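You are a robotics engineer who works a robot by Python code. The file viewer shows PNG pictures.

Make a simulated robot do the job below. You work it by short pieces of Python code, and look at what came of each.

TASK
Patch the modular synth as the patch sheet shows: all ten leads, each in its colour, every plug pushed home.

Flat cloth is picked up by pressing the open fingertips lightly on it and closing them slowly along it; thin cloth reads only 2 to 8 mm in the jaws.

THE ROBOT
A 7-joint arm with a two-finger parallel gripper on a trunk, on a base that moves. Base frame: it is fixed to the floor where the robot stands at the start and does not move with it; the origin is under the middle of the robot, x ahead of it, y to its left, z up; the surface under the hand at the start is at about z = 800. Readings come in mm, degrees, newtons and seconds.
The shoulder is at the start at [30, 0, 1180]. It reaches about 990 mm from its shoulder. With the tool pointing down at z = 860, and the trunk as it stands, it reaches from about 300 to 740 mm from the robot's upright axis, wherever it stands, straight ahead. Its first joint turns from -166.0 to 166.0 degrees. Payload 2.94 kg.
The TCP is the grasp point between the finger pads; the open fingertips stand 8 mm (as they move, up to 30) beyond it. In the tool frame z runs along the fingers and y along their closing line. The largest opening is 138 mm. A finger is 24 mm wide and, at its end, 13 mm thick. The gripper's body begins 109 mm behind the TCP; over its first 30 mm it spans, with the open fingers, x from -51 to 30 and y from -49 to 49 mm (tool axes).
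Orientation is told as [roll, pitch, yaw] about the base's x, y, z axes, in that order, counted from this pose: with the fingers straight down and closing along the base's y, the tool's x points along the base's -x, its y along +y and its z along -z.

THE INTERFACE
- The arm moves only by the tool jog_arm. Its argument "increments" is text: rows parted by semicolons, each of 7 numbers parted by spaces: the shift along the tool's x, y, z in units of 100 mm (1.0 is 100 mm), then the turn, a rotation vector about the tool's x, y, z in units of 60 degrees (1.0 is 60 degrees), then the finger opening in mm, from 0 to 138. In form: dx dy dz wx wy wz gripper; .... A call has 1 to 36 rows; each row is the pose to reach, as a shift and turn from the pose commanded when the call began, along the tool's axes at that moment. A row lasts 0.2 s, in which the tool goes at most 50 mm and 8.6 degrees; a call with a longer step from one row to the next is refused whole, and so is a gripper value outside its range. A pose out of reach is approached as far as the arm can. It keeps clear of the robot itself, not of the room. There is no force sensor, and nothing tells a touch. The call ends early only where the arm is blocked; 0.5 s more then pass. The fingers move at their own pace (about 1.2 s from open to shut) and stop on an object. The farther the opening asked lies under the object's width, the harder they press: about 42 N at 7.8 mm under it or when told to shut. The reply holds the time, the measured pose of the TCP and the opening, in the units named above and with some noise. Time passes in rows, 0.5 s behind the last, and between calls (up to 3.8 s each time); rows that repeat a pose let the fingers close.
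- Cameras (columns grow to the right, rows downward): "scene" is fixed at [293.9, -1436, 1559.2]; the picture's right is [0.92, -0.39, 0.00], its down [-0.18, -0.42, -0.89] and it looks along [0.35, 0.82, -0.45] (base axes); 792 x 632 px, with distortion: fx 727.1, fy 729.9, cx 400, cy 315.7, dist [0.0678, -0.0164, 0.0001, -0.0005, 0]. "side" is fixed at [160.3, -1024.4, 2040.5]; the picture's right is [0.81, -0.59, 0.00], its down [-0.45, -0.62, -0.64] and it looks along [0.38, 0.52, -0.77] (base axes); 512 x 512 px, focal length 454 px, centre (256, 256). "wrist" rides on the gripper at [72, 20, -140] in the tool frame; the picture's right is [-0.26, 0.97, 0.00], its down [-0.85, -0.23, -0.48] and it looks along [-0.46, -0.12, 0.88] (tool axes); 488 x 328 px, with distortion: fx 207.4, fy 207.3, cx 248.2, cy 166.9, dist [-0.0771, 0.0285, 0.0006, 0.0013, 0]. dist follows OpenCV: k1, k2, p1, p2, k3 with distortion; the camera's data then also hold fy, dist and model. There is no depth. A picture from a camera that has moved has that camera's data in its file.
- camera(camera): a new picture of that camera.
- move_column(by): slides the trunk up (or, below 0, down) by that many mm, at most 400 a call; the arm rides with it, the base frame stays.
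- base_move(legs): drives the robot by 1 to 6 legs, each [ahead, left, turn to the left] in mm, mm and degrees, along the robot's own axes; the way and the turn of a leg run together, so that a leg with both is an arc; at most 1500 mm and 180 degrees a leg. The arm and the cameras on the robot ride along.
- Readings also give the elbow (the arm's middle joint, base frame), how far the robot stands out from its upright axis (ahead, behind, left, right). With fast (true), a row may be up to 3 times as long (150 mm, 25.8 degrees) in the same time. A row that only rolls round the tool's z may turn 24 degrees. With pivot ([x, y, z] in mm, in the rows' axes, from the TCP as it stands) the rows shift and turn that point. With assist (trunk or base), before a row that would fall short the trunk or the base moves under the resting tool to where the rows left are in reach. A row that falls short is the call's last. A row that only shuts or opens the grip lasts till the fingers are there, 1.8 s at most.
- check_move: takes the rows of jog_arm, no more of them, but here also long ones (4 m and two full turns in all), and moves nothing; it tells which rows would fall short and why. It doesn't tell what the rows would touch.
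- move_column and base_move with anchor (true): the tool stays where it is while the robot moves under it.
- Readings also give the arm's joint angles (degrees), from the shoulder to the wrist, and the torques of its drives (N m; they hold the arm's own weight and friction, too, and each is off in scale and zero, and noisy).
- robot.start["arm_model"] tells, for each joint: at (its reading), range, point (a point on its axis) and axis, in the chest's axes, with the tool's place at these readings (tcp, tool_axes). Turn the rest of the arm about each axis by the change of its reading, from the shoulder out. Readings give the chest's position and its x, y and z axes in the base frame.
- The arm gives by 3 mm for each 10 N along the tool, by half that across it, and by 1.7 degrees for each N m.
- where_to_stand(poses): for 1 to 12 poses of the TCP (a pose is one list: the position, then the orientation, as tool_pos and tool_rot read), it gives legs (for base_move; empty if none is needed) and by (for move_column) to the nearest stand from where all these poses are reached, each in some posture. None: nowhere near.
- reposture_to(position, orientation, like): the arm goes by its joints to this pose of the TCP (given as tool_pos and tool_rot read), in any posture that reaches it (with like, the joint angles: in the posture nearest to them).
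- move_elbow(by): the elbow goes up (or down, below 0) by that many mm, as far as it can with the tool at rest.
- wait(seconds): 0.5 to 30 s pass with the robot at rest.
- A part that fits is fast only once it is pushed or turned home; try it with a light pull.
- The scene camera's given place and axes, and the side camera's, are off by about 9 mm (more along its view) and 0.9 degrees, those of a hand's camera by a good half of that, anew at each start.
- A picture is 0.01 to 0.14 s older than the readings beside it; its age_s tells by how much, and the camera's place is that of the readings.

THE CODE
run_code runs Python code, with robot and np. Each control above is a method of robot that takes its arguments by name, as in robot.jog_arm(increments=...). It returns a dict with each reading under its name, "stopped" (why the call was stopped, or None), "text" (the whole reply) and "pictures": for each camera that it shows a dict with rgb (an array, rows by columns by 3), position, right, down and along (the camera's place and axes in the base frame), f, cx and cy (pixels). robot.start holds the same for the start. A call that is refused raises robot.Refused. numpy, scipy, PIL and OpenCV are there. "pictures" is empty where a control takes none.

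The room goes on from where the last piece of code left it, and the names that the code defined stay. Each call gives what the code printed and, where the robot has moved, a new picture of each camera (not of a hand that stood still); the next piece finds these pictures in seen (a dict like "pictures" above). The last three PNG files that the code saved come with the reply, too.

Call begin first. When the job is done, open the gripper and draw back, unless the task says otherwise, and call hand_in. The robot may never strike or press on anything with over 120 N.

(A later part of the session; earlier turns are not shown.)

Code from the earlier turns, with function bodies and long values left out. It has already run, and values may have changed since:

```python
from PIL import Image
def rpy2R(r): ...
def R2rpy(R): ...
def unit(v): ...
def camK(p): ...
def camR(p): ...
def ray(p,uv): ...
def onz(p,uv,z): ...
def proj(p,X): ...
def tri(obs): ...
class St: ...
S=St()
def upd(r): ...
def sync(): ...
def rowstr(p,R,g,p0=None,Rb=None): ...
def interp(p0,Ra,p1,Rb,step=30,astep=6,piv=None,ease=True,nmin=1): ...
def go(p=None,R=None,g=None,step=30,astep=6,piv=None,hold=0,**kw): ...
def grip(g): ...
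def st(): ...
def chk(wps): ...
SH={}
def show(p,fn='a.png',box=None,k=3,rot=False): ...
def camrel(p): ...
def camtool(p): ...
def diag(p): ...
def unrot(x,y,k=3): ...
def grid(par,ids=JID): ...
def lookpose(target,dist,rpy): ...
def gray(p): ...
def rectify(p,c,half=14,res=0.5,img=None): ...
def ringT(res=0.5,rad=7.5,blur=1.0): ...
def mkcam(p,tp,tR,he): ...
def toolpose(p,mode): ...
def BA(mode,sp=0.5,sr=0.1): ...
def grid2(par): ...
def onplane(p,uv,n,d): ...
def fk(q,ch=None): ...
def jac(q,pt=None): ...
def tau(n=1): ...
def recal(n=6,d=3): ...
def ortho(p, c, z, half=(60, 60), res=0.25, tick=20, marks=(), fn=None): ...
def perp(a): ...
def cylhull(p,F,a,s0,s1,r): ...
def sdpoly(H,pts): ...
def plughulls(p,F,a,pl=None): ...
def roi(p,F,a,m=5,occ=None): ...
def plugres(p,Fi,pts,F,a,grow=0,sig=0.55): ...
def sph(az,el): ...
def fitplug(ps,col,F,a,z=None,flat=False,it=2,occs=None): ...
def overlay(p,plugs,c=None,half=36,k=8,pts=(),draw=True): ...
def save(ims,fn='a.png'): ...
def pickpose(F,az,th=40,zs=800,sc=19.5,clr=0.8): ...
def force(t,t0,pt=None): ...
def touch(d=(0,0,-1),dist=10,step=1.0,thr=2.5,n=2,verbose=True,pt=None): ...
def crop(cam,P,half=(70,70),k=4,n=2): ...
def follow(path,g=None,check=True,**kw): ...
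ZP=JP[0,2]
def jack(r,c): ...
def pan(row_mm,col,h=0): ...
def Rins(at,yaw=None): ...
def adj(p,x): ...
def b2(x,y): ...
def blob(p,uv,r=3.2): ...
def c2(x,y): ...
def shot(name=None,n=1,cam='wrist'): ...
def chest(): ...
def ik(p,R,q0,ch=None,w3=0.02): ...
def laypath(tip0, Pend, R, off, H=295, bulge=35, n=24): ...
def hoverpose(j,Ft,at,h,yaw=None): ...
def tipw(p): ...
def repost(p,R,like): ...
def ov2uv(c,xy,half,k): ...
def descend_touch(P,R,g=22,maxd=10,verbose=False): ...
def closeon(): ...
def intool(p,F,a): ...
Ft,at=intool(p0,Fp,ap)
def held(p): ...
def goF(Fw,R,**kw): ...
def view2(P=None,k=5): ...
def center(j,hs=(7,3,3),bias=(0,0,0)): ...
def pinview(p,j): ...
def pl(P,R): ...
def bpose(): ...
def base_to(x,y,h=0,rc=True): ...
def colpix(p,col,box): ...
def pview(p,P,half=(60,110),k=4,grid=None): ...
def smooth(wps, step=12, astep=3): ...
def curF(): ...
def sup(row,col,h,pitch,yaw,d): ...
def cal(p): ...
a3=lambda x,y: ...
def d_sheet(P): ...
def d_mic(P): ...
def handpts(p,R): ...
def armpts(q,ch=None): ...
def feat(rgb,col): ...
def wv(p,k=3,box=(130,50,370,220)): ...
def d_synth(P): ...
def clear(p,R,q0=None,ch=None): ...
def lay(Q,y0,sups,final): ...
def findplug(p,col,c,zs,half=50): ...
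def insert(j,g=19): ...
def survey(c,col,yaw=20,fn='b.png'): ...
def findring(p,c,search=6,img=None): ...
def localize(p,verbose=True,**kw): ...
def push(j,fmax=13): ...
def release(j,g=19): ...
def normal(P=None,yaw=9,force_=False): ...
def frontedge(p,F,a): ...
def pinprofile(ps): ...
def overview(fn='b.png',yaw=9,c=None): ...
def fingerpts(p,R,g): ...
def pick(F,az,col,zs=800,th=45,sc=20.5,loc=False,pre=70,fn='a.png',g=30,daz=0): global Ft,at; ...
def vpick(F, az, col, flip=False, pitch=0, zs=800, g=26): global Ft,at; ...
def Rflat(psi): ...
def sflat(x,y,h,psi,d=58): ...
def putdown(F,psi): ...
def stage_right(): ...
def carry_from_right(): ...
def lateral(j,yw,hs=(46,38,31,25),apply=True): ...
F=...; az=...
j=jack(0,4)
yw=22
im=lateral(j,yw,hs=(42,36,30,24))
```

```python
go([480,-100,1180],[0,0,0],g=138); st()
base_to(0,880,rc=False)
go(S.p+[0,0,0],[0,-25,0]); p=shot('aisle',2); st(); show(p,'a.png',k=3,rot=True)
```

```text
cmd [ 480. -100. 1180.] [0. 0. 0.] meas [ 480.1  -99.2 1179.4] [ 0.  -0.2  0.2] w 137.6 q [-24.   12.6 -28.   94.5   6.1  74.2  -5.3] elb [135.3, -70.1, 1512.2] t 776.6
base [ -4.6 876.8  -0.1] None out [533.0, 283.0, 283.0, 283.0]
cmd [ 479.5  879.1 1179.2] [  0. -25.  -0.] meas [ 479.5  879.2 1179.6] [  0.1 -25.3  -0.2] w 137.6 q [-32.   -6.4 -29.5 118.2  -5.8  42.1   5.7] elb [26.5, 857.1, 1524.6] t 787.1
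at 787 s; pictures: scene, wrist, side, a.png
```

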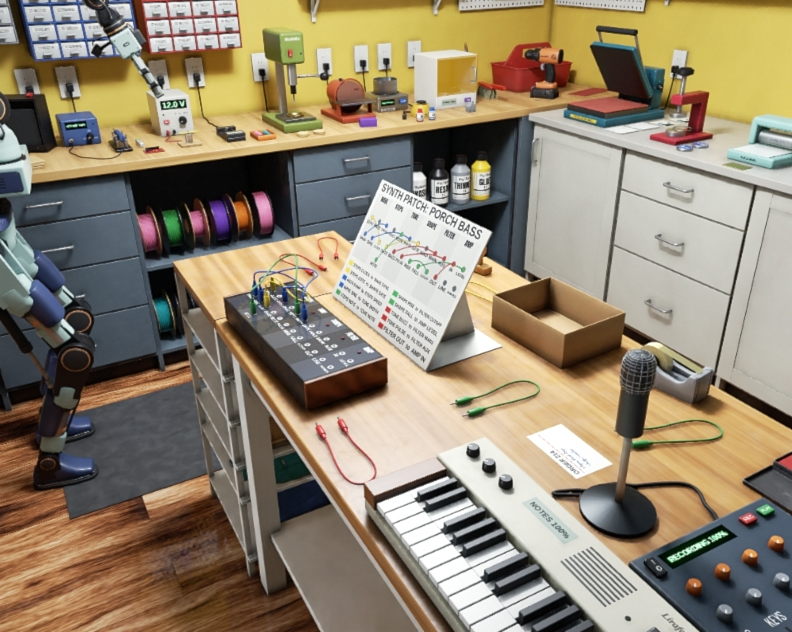

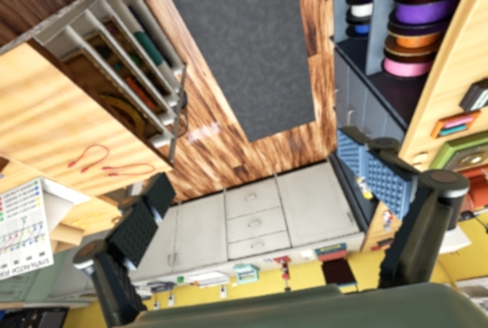

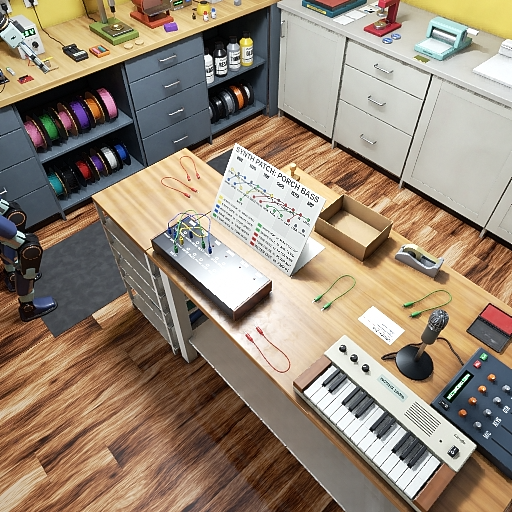

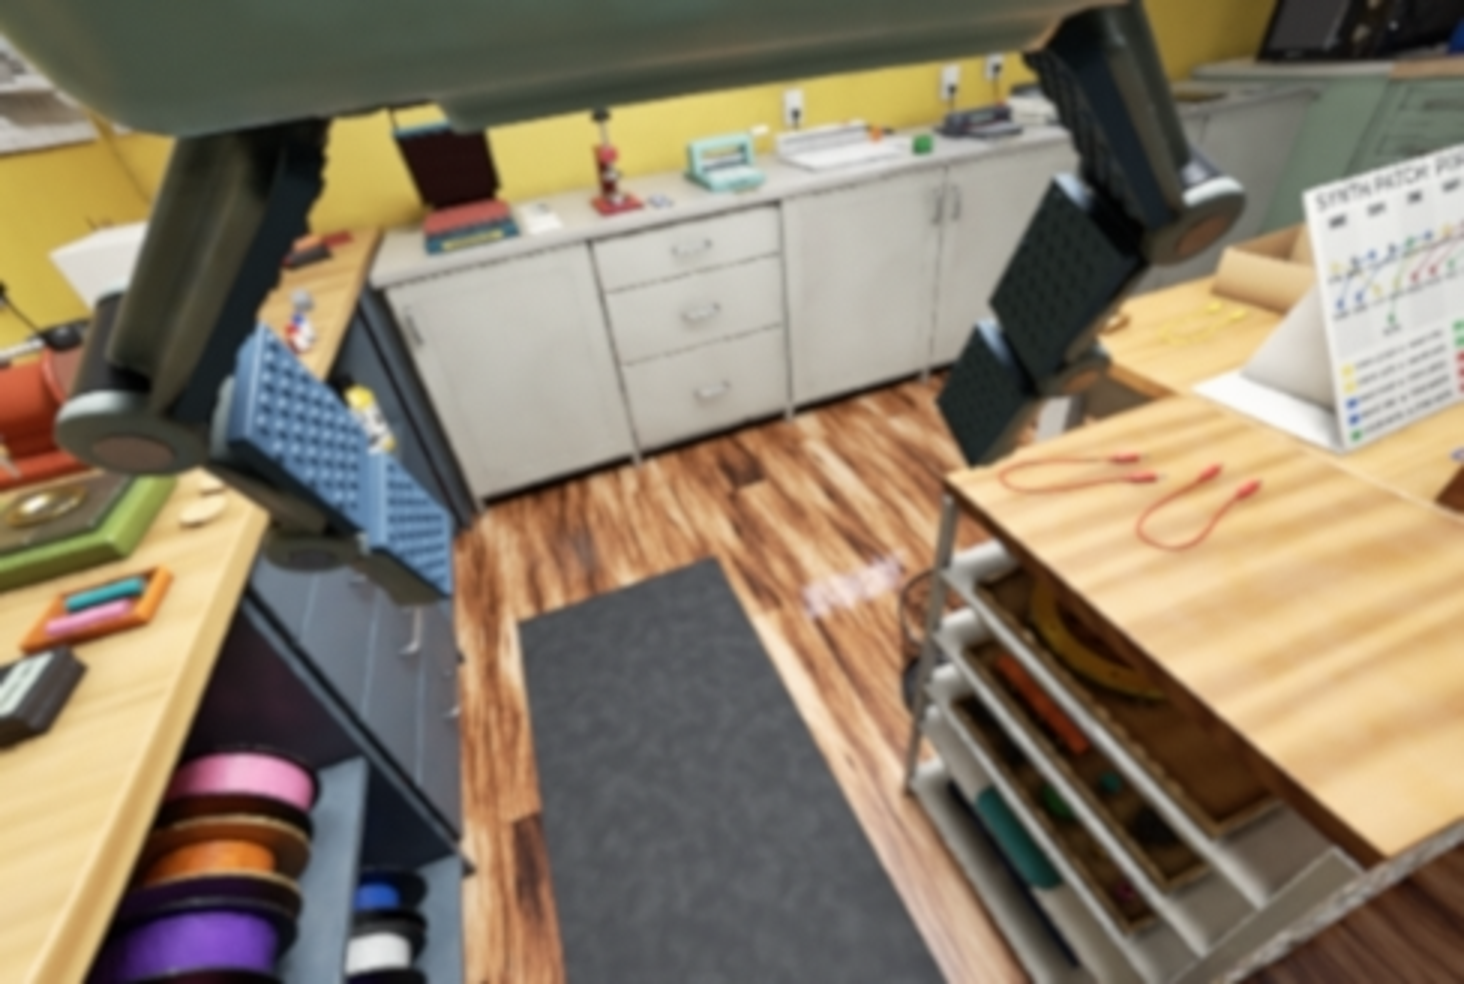

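```python
print('counter',onz(p,[unrot(265,520),unrot(85,975),unrot(380,232)],872))
print('cab floor',onz(p,[unrot(470,868),unrot(460,660),unrot(483,510),unrot(790,418)],0))
print('side table',onz(p,[unrot(947,478),unrot(1385,858)],800),'basket',onz(p,[unrot(903,680)],0),onz(p,[unrot(900,600)],280))
print('Y2',onz(p,[unrot(1210,305),unrot(1243,313),unrot(1160,338)],805))
```

```text
counter [[1014.71 1335.63  872.  ]
 [ 554.91 1281.86  872.  ]
 [2585.55 1518.19  872.  ]]
cab floor [[ 982.87 1403.82    0.  ]
 [1534.67 1468.68    0.  ]
 [2192.75 1447.17    0.  ]
 [2327.97  276.67    0.  ]]
side table [[879.1  538.18 800.  ]
 [416.96 488.17 800.  ]] basket [1123.71  410.81    0.  ] [1130.47  436.68  280.  ]
Y2 [[1135.87 -116.62  805.  ]
 [1087.8  -133.71  805.  ]
 [1069.29   50.43  805.  ]]
at 787 s; pictures: none, as the robot has not moved
```

```python
go(S.p+[0,0,0],[0,0,0])
base_to(250,858,0,rc=False); base_to(1250,965,0,rc=False)
base_to(1250,965,-90,rc=False)
go(S.p,[0,15,-90]); p=shot('notch',2); st(); show(p,'a.png',k=2.5,rot=True)
```

```text
base [251.8 858.1   0. ] None out [533.0, 283.0, 283.0, 283.0]
base [1251.8  966.7   -0. ] None out [532.0, 283.0, 283.0, 283.0]
base [1248.3  966.3  -89.5] None out [532.0, 283.0, 283.0, 283.0]
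cmd [1256.1  485.5 1179.3] [  0.  15. -90.] meas [1254.7  486.7 1179.3] [  0.2  15.  -89.6] w 137.6 q [-21.6  25.7 -31.   79.3  10.8  93.4  -9.1] elb [1301.9, 761.2, 1478.0] t 801.1
at 801 s; pictures: scene, wrist, side, a.png
```

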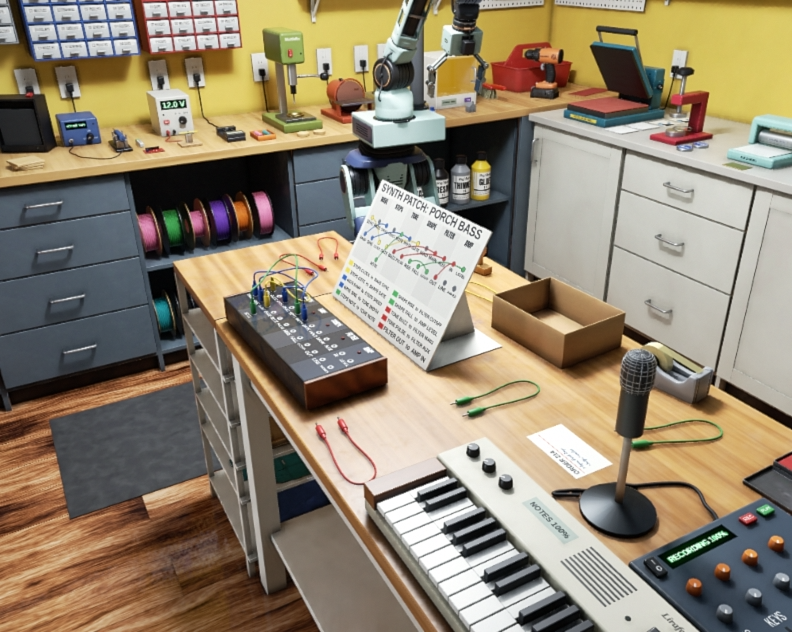

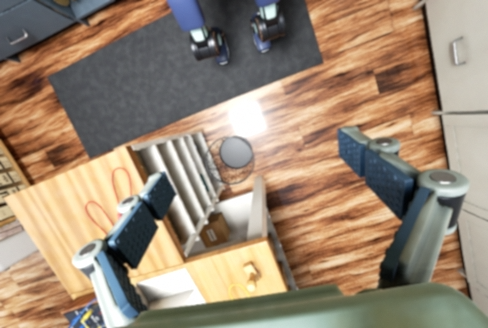

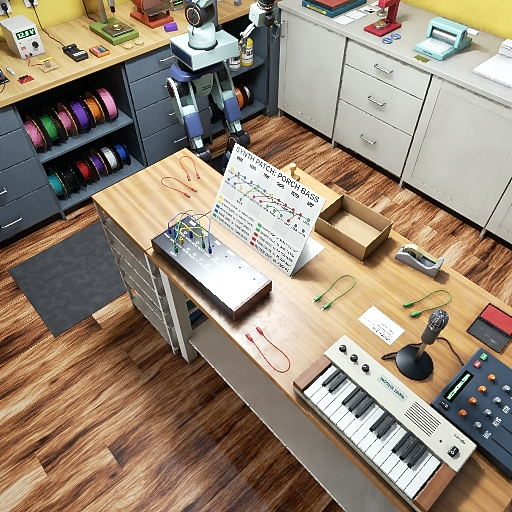

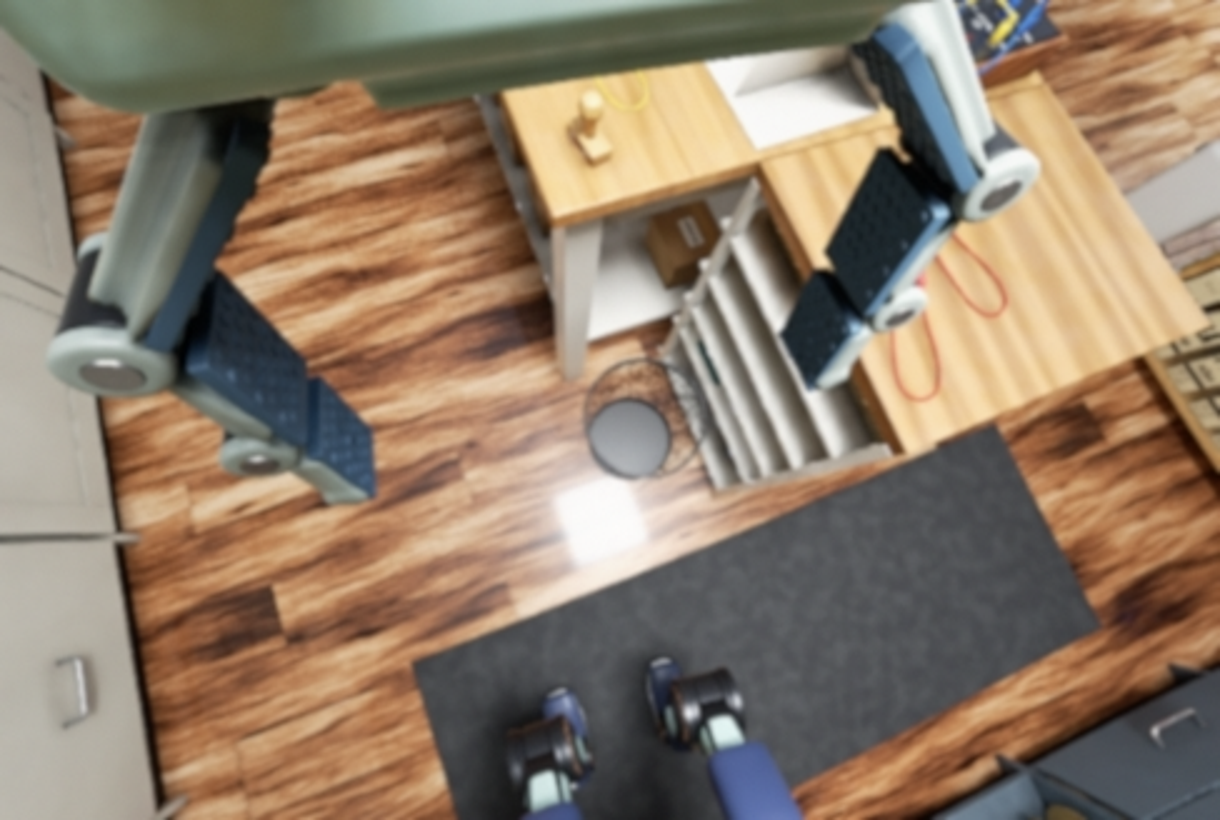

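```python
bk=onz(p,(236,152),0); tc=onz(p,unrot(553,220,2.5),800); print(bk,tc,onz(p,unrot(590,140,2.5),815))
tgt=np.array([1450,610.]); print(np.linalg.norm(tgt-bk[:2]),np.linalg.norm(tgt-tc[:2]))
go(S.p,[0,0,-90])
if np.linalg.norm(tgt-bk[:2])>283+130+40:
    base_to(1450,950,-90,rc=False); base_to(1450,610,-90,rc=False); base_to(1450,610,-115)
    go([1120,20,1100],[0,-10,-100]); go([1110,-50,1010],[0,-10,-90]); p=shot('y2',3); st()
    ortho(p,(1120,-50),806,(130,170),0.33,20,fn='a.png')
```

```text
[1057.    335.21    0.  ] [1205.27  178.74  800.  ] [1139.11   89.71  815.  ]
479.53958574217086 495.86128245316615
base [1453.5  950.3  -90.2] None out [534.0, 283.0, 283.0, 283.0]
base [1452.   611.2  -89.9] None out [533.0, 283.0, 283.0, 283.0]
base [1447.2  613.4 -115.3] None out [533.0, 283.0, 283.0, 283.0]
recal [0.49 0.26 0.19] [0.1  0.19 0.04]
cmd [1110.  -50. 1010.] [  0. -10. -90.] meas [1109.   -48.6 1009.3] [  0.   -9.9 -90.1] w 137.6 q [ -3.1  58.6 -17.7  46.5  21.7  68.6 -37. ] elb [1300.7, 287.3, 1325.2] t 814.8
at 815 s; pictures: scene, wrist, side, a.png
```

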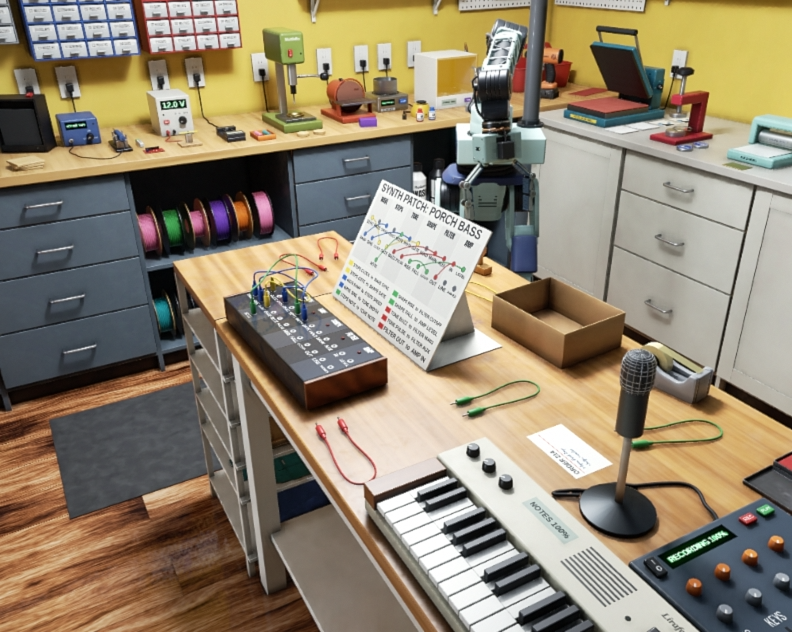

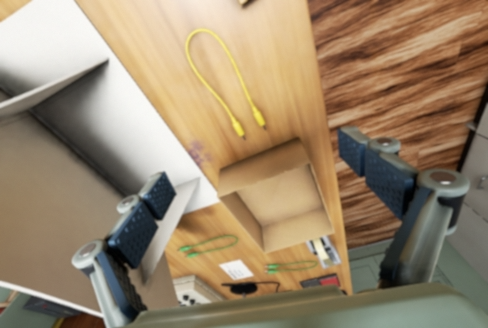

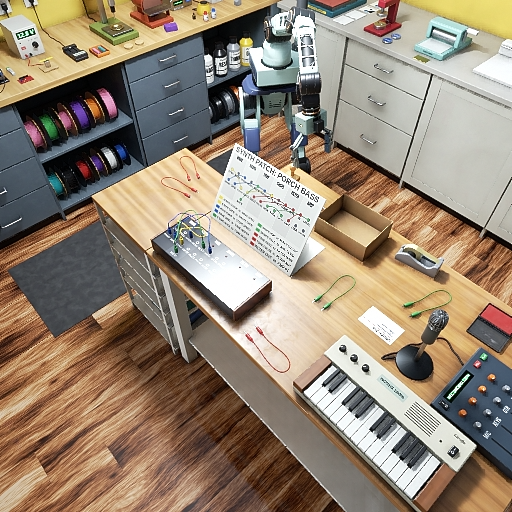

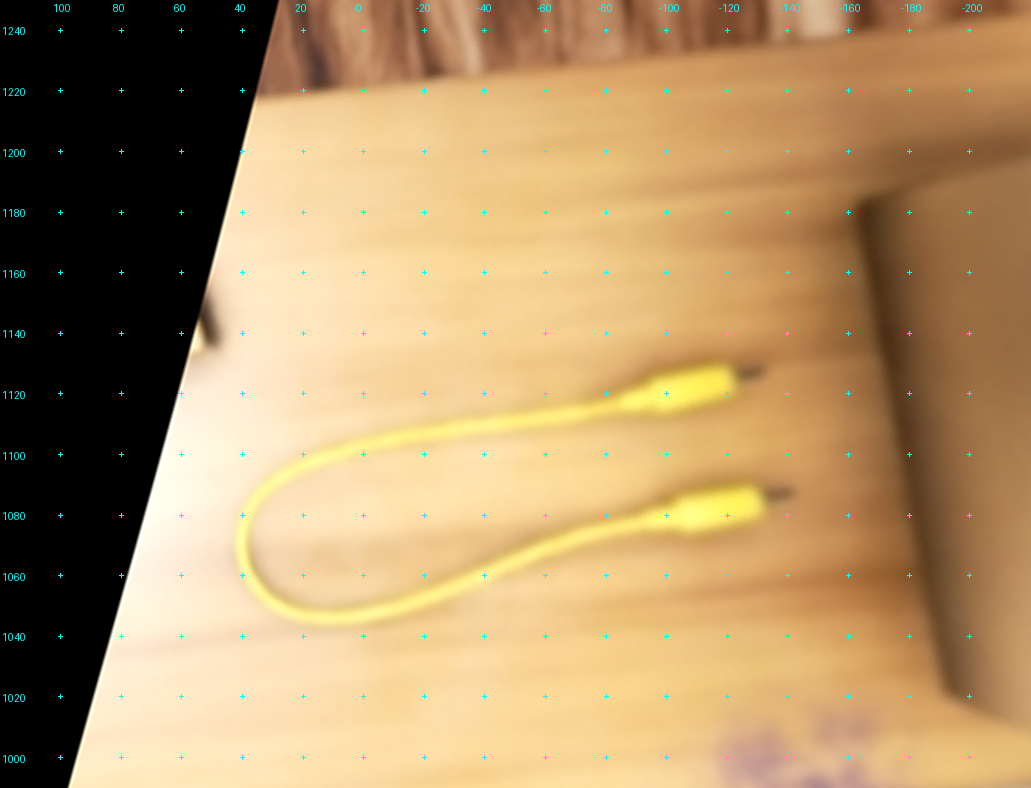

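```python
F,az=findplug(p,'y',(1084,-131),800,half=10)
P,R=pickpose(F,az); print(clear(P,R,[0,60,0,70,0,20,140]))
H,r=handpts(P,R); print('stamp',(np.linalg.norm(H[:,:2]-[1139,75],axis=1)-r)[H[:,2]-r<900].min())
print(chk([([1100,-40,1030],[0,0,-175]),([1090,-60,1000],[0,10,100]),(P+[0,0,70],R),(P,R)]))
```

```text
found 235 [1084.48 -127.54  806.  ] {'rms': 0.091, 'grow': -0.77, 'az': -79.3, 'el': 0.0}
{'q': [29.0, 77.0, 27.0, 64.0, 49.0, 23.0, 73.0], 'e': 0.0, 'sheet': 92, 'synth': 334, 'mic': 697, 'zmin': 836}
stamp 42.331834716252274
would fall short: row 1, 2 (row 1: the arm is stretched; short by 3.0 mm and 9.0 degrees; another posture of the arm reaches the last pose; with assist the robot looks for a place from which the rows are in reach)
at 815 s; pictures: scene, wrist, side
```

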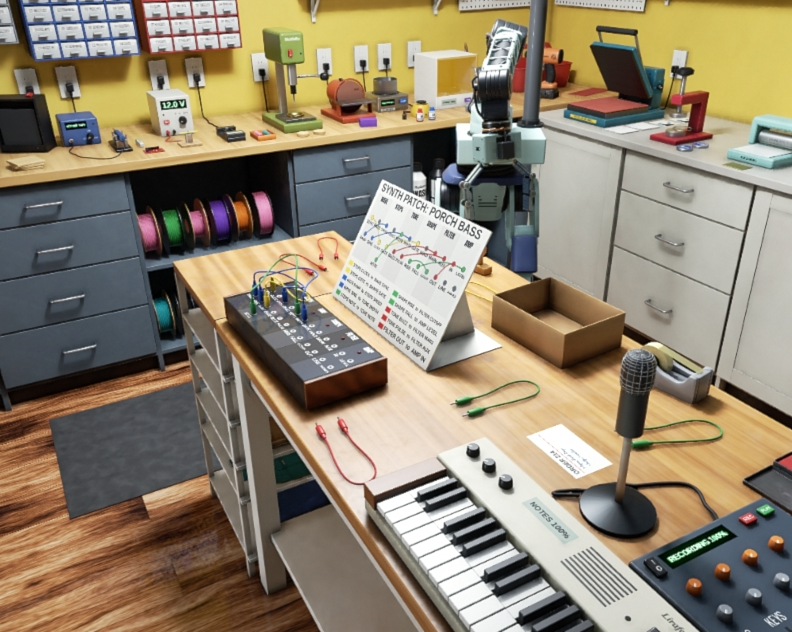

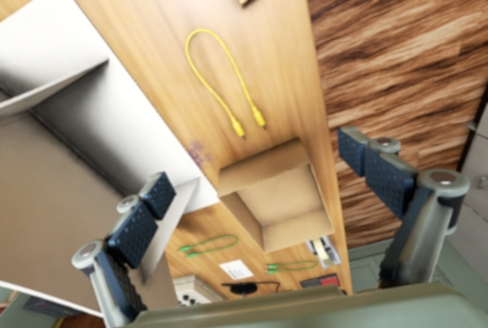

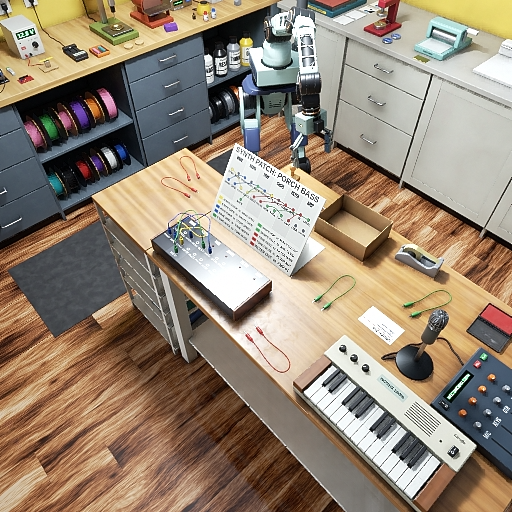

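```python
go([1170,100,1080],[0,0,-100],g=30); go(S.p,[0,0,-180]); go(S.p,[0,0,100]); go([1100,-30,1000],[0,25,100]); st()
pick(F,az,'y'); st()
```

```text
cmd [1100.  -30. 1000.] [ -0.  25. 100.] meas [1099.3  -31.   999.1] [-0.1 25.2 99.8] w 29.8 q [-13.4  55.4 -44.   70.6  64.6  60.6 101.8] elb [1347.6, 284.7, 1354.1] t 824.6
hover fit [1084.91 -129.09  806.  ] {'rms': 0.089, 'grow': -1.05, 'az': -78.7, 'el': 0.0}
touch True 2.5 z-P -0.3
pre fit [1084.91 -129.24  806.  ] {'rms': 0.105, 'grow': -1.03, 'az': -78.6, 'el': 0.0} edge [-0.1  0. ]
in tool [ 5.06  0.25 38.16] [0.7  0.   0.71] theta 44.8 raw [ 5.06  0.29 38.16] [ 0.7  -0.    0.71]
offset from corner 4.02
width 11.5
Ft [ 5.12  0.4  37.99] w 11.5
cmd [1078.74  -98.61  858.41] [  0.   45.  101.3] meas [1080.1 -100.   858.6] [ -0.1  45.1 101.1] w 11.5 q [  0.3  72.4 -25.3  62.7  91.7  48.2  73.1] elb [1268.2, 270.7, 1248.0] t 838.4
at 838 s; pictures: scene, wrist, side, a.png
```

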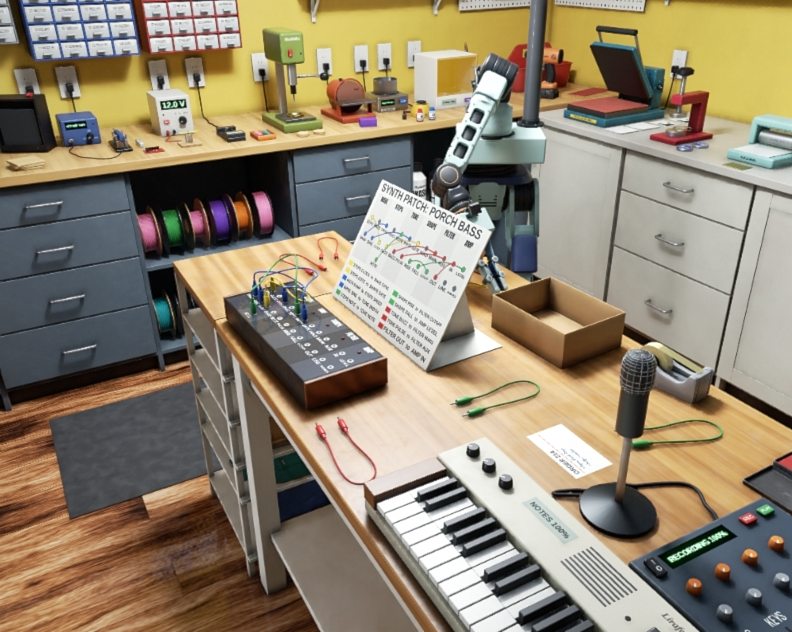

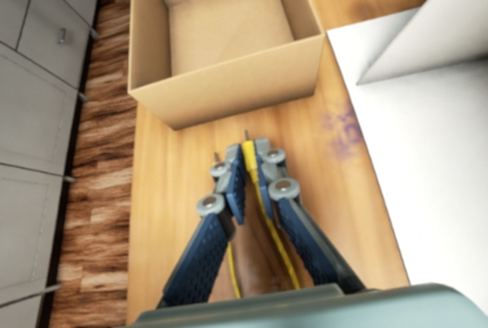

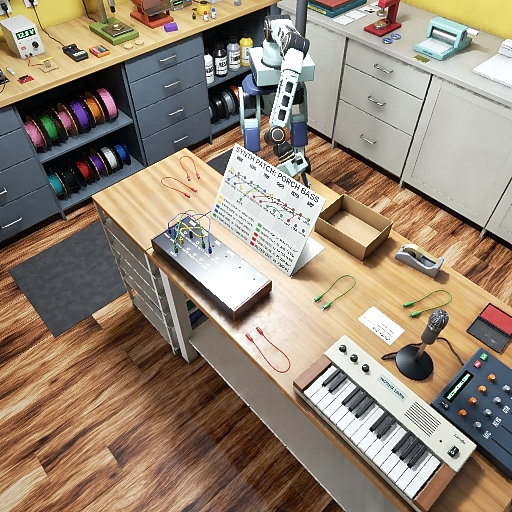

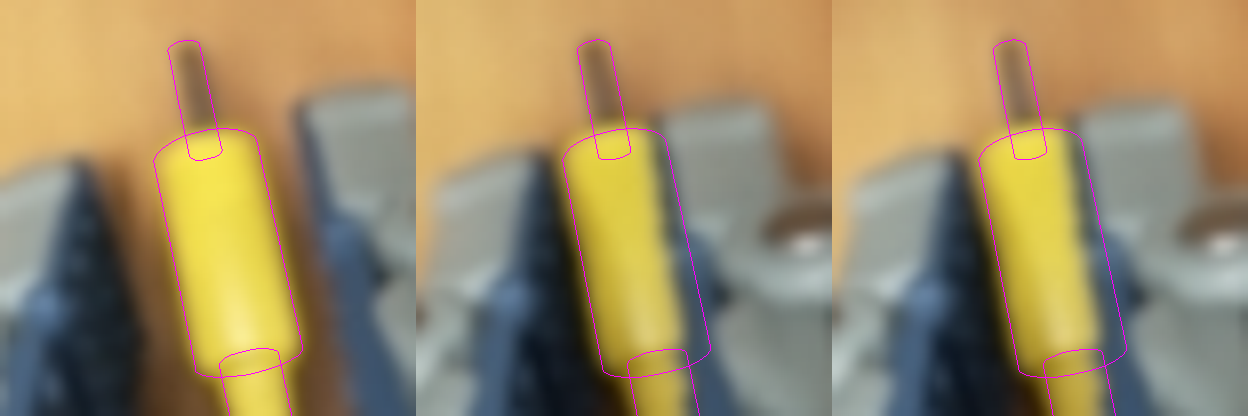

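```python
follow(smooth([([1088,-100,950],[0,40,100]),([1095,-60,1130],[0,35,100]),([1110,-20,1220],[0,30,100])],step=10))
b=bpose(); c=np.r_[b[:2],1270]+sph(b[2],0)*470
go(c,[0,10,100],step=14); go(c,[0,0,180],astep=5); go(c,[0,-5,b[2]],astep=5); st()
v=crop('scene',c+[0,0,-150],(50,80),4)
base_to(1450,610,-90,rc=False); base_to(1450,960,-90,rc=False); base_to(1250,965,-90,rc=False); base_to(1250,965,0,rc=False)
base_to(250,858,0,rc=False); base_to(-70,820,0,rc=False); base_to(-70,-130,0); st()
save([v,crop('scene',S.p+[0,0,-150],(60,100),3)])
```

```text
cmd [1246.34  188.48 1270.  ] [   0.    -5.  -115.3] meas [1247.4  188.9 1269.1] [   0.4   -4.9 -115.2] w 11.5 q [-37.8   6.  -42.1  88.    4.8  82.7  -4.4] elb [1427.1, 518.5, 1523.1] t 859.2
base [1446.6  609.   -89.8] None out [508.0, 283.0, 283.0, 283.0]
base [1455.4  960.6  -90.2] None out [508.0, 283.0, 283.0, 283.0]
base [1248.7  957.3  -89.7] None out [508.0, 283.0, 283.0, 283.0]
base [1242.7  967.    -1.5] None out [508.0, 283.0, 283.0, 283.0]
base [249.5 840.6   0.2] None out [508.0, 283.0, 283.0, 283.0]
base [-64.5 824.7   0.3] None out [508.0, 283.0, 283.0, 283.0]
base [ -73.6 -137.2    0.1] None out [508.0, 283.0, 283.0, 283.0]
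recal [ 0.23 -1.2   1.09] [ 0.03 -0.04  0.04]
cmd [ 394.13 -135.8  1269.79] [ 0.33 -4.94  0.14] meas [ 395.2 -135.8 1270.1] [ 0.3 -4.9  0.1] w 11.5 q [-37.7   6.  -41.8  88.    4.7  82.7  -4.3] elb [24.2, -115.3, 1525.3] t 891.5
at 891 s; pictures: scene, wrist, side, a.png
```

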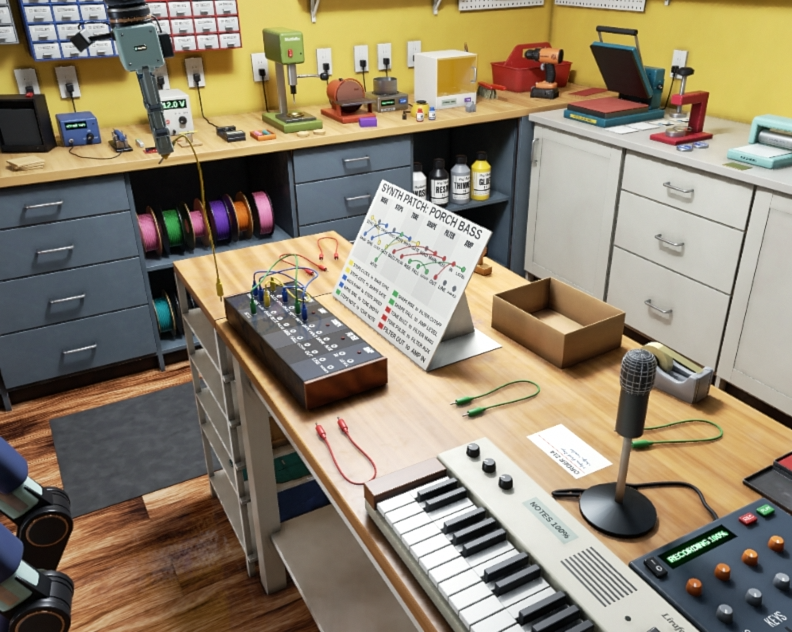

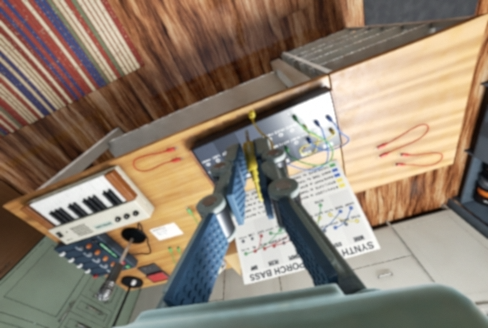

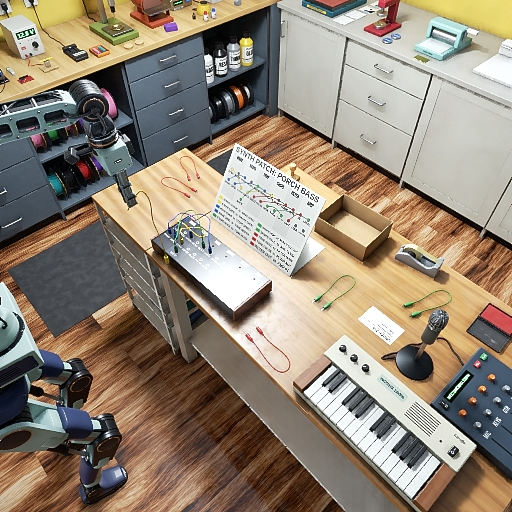

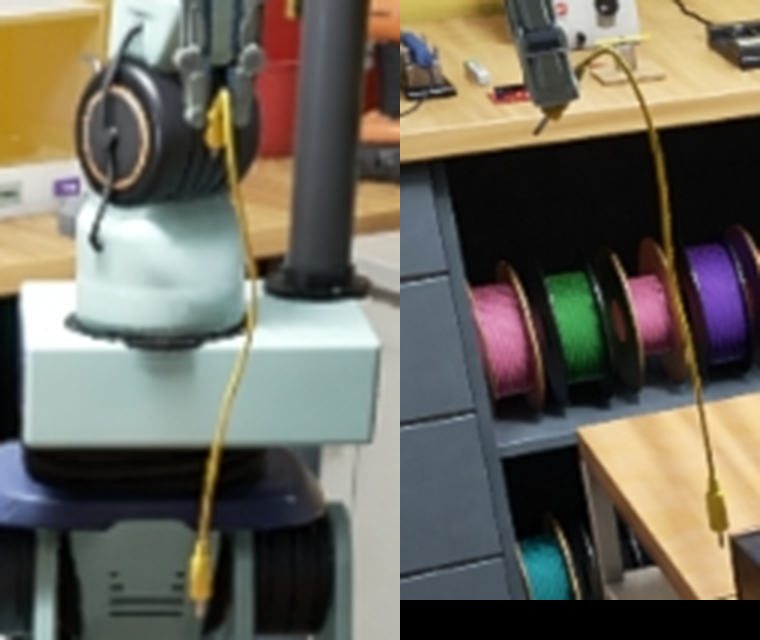

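```python
go([440,-230,1260],[0,-10,-30],step=12); base_to(0,-110)
j=jack(1,3); yw=45
lay(pan(80,8.6),-55,[sup(35,7.3,232,-12,-55,52),sup(10,5.8,185,-25,-25,45),sup(18,4.2,135,-38,15,35)],[(pan(52,3.3,90),Rins(at,yw)),(pan(50,3.2,50),Rins(at,yw))])
im=lateral(j,yw,hs=(42,36,30,24)); st(); save([im]+view2(pan(20,5.5,30),5),'b.png'); save([wv(shot(None,2))],'c.png')
```

```text
base [   2.2 -110.3    0.1] None out [546.0, 283.0, 283.0, 283.0]
recal [-1.5   0.1   0.39] [-0.01 -0.01  0.03]
cmd [547.23 -66.79 937.87] [  0.   -44.81  45.  ] meas [548.1 -67.2 938.1] [  0.1 -44.8  44.9] w 11.5 q [ 60.4  52.9  56.2 123.6   4.8   1.6 -75. ] elb [200.7, -353.7, 1367.3] t 919.9
pin lateral [(-0.1, 15), (3.01, 6), (-0.01, 15)]
cmd [554.07 -58.81 911.87] [ -0.   -44.81  45.  ] meas [552.9 -57.3 911.5] [  0.1 -44.9  44.8] w 11.5 q [ 57.2  56.7  53.6 122.2   3.6  -1.3 -75.6] elb [221.3, -353.6, 1350.0] t 922.5
at 924 s; pictures: scene, wrist, side, b.png, c.png
```

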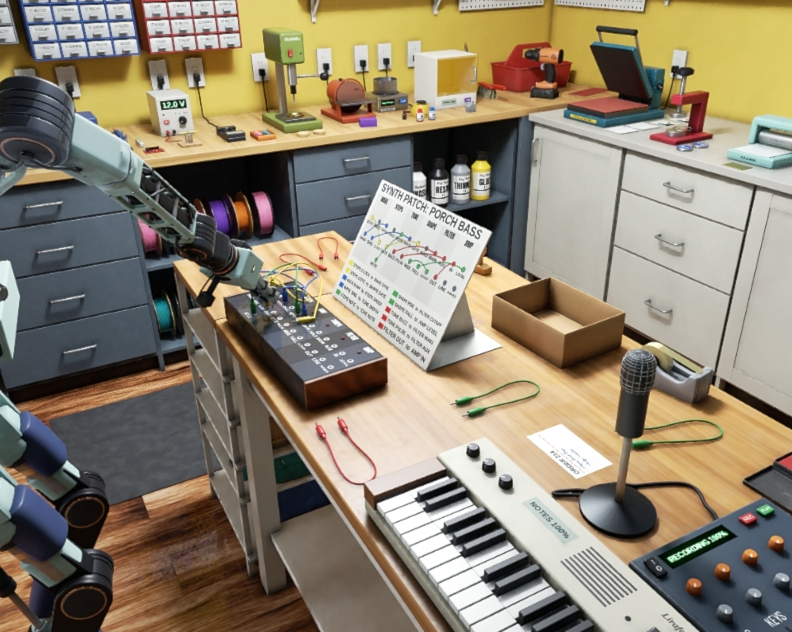

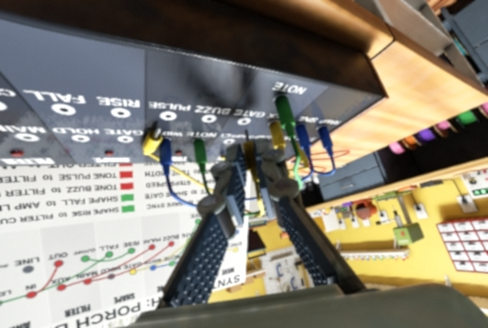

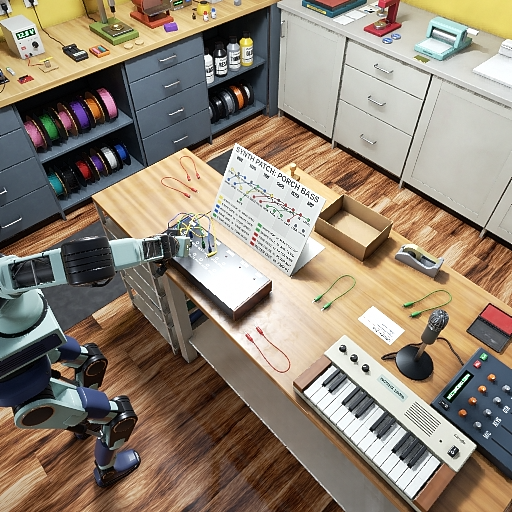

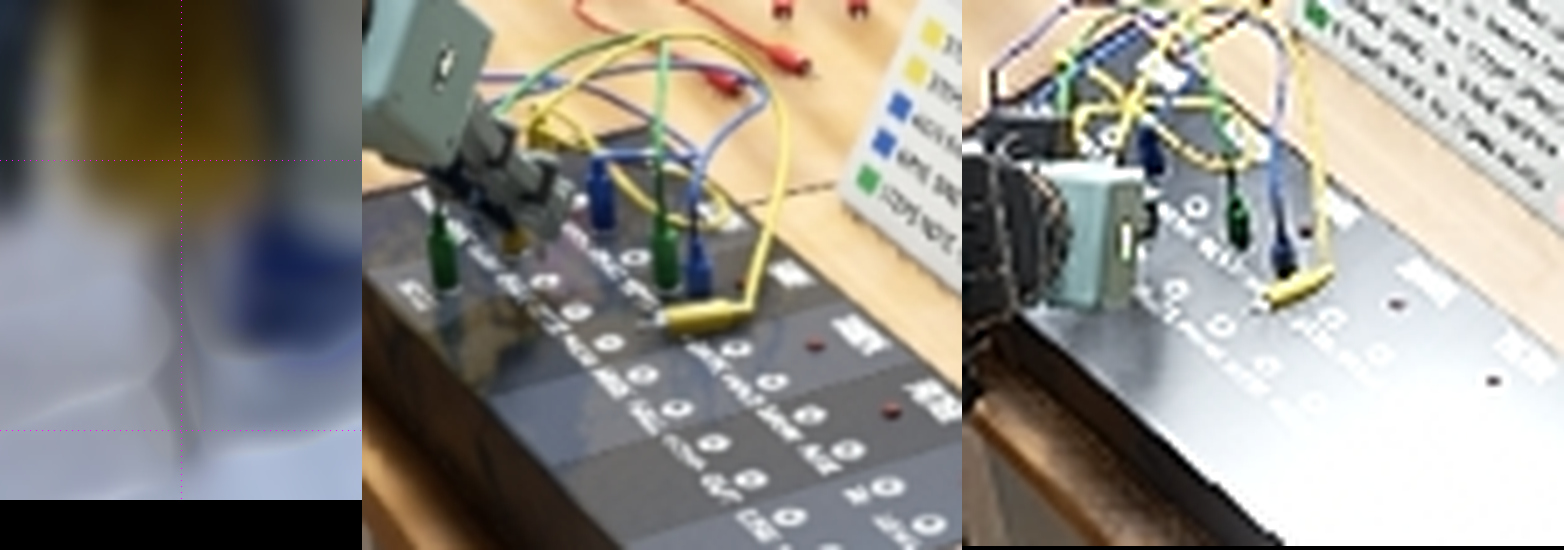

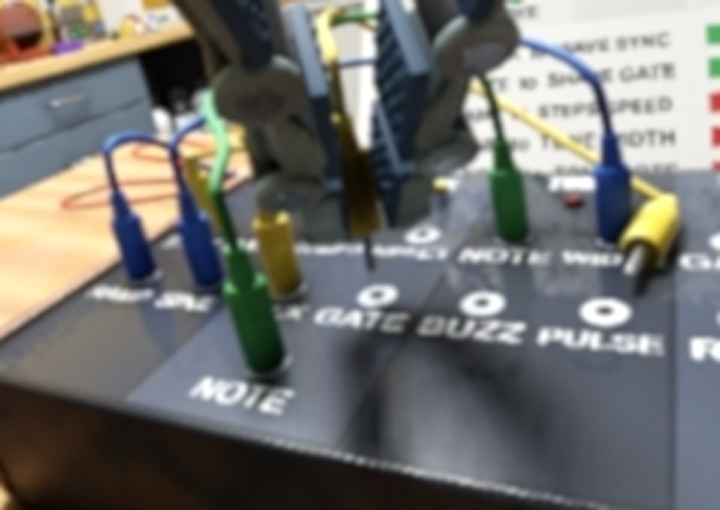

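```python
follow(smooth([(pan(50,3.3,90),Rins(at,yw)),(pan(55,5,190),[0,-30,15]),(pan(55,6.5,290),[0,-10,-20]),(pan(70,7.5,320),[0,-10,-40])]))
ims=[]
def snap(): ims.append(crop('scene',pan(30,6.5,60),(65,60),4,1))
y0=-55; A=pan(62,10.3)-(sph(y0,0)*56+[0,0,-281])
follow(smooth([([A[0],A[1],curF()[2]],[0,-10,y0])],step=8)); go(hold=4); upd(robot.wait(seconds=2))
follow(smooth([(A,S.R),sup(38,8.4,232,-12,-55,52),sup(25,6.4,175,-25,-35,45)],step=11)); snap()
follow(smooth([sup(30,4.5,115,-38,0,35)],step=11)); snap()
follow(smooth([(pan(50,3.3,80),Rins(at,35))],step=8)); snap()
follow(smooth([(pan(48,3.2,45),Rins(at,43)),(j+[0,0,22],Rins(at,43))],step=6)); upd(robot.wait(seconds=2)); snap()
save(ims,'a.png'); st()
```

```text
cmd [553.49 -58.24 909.87] [  0.   -44.81  43.  ] meas [553.6 -58.9 910.6] [  0.2 -44.8  42.9] w 11.5 q [-23.5  48.4 -41.2 123.1 -67.7 -62.1  36.5] elb [299.3, -13.3, 1387.4] t 957.6
at 958 s; pictures: scene, wrist, side
```

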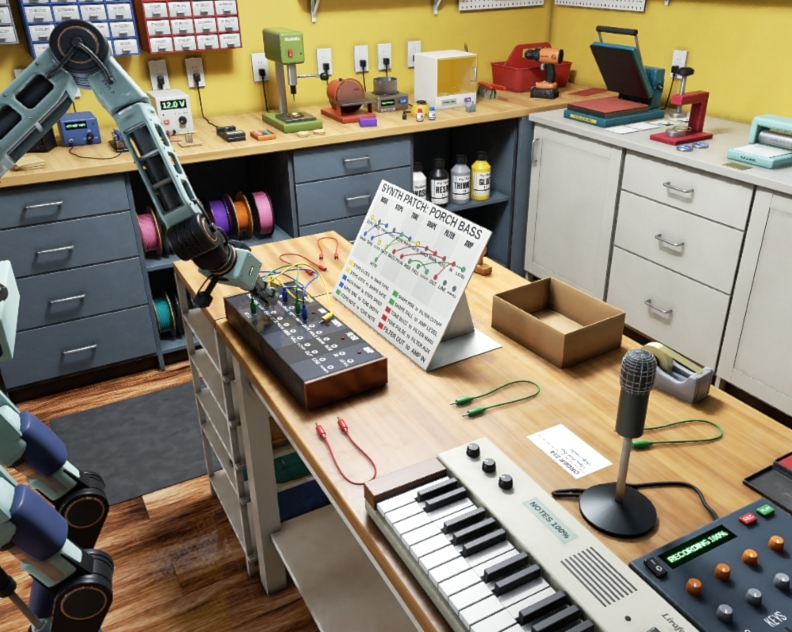

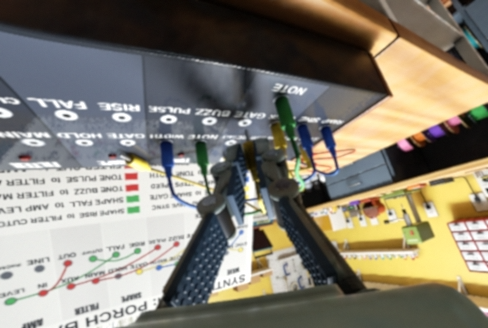

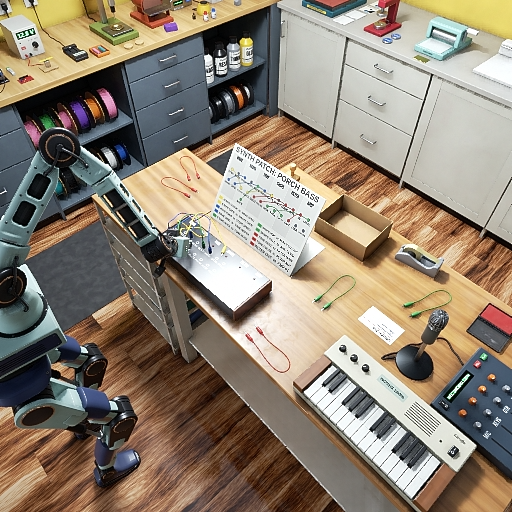

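```python
Image.fromarray(np.vstack([np.hstack(ims[:2]),np.hstack(ims[2:])])).save('a.png')
save(view2(pan(-10,6,20),7),'b.png')
```

```text
at 958 s; pictures: a.png, b.png
```

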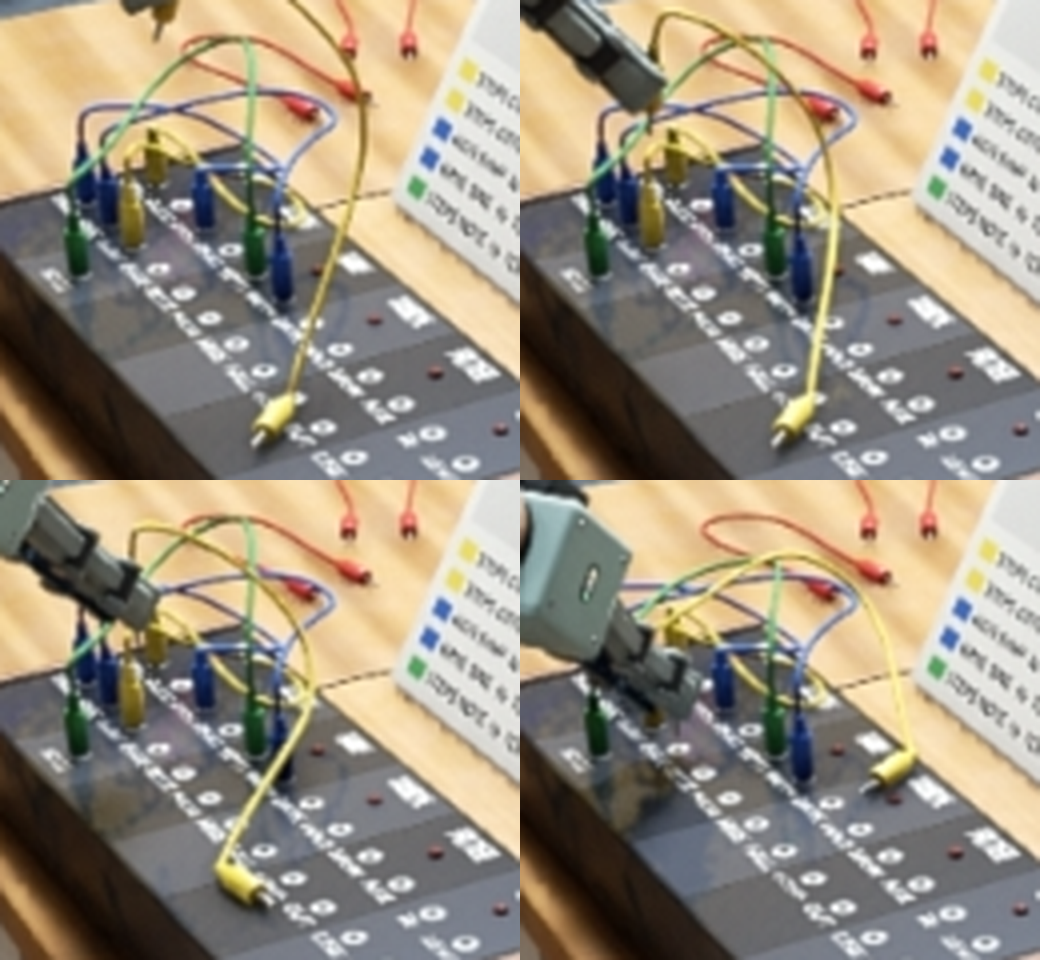

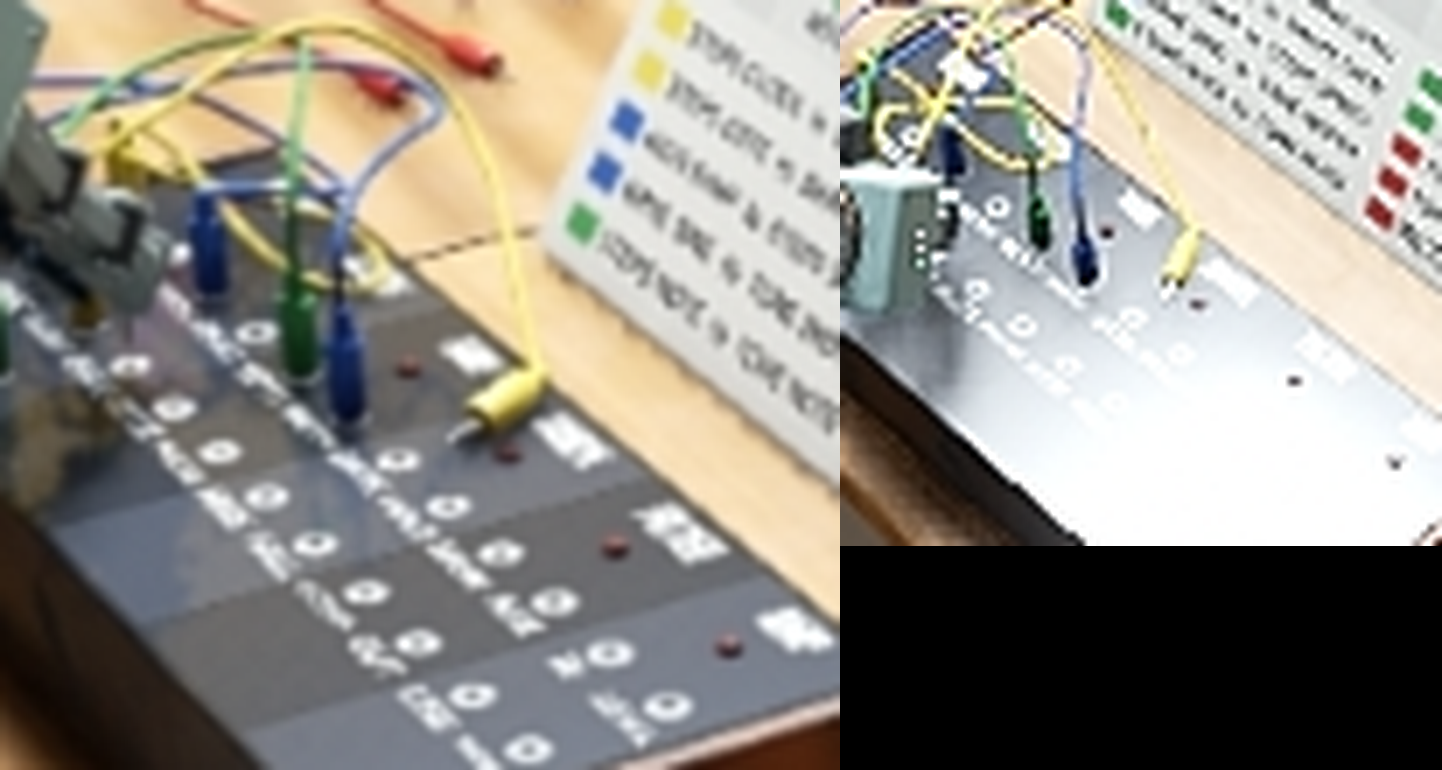

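```python
ok=insert(j,g=18)
save(view2(pan(-10,6,20),6),'b.png')
```

```text
loc 7 rings [-0.15 -0.56  0.29  0.05 -0.    0.05] rms px 0.07
tip-j [-0.49  0.09  3.01] axis [-0.  0. -1.]
depth/force -1.0/0 0.9/1 2.0/2 3.2/2 5.7/1 6.4/3 7.1/4 7.3/6 8.2/7 8.7/9 11.2/7 12.6/7 12.6/10 12.7/13
home [  0.68   0.55 -12.66] [-0.39  1.32 13.37] w 11.5
cmd [536.19 -73.85 986.96] [ -0. -28.  43.] meas [537.5 -74.7 986.4] [  0.1 -28.   42.9] w 17.2 q [ -37.1   35.8  -54.8  118.5 -102.1  -51.    69.8] elb [228.1, 6.7, 1447.9] t 978.1
at 978 s; pictures: scene, wrist, side, a.png, b.png
```

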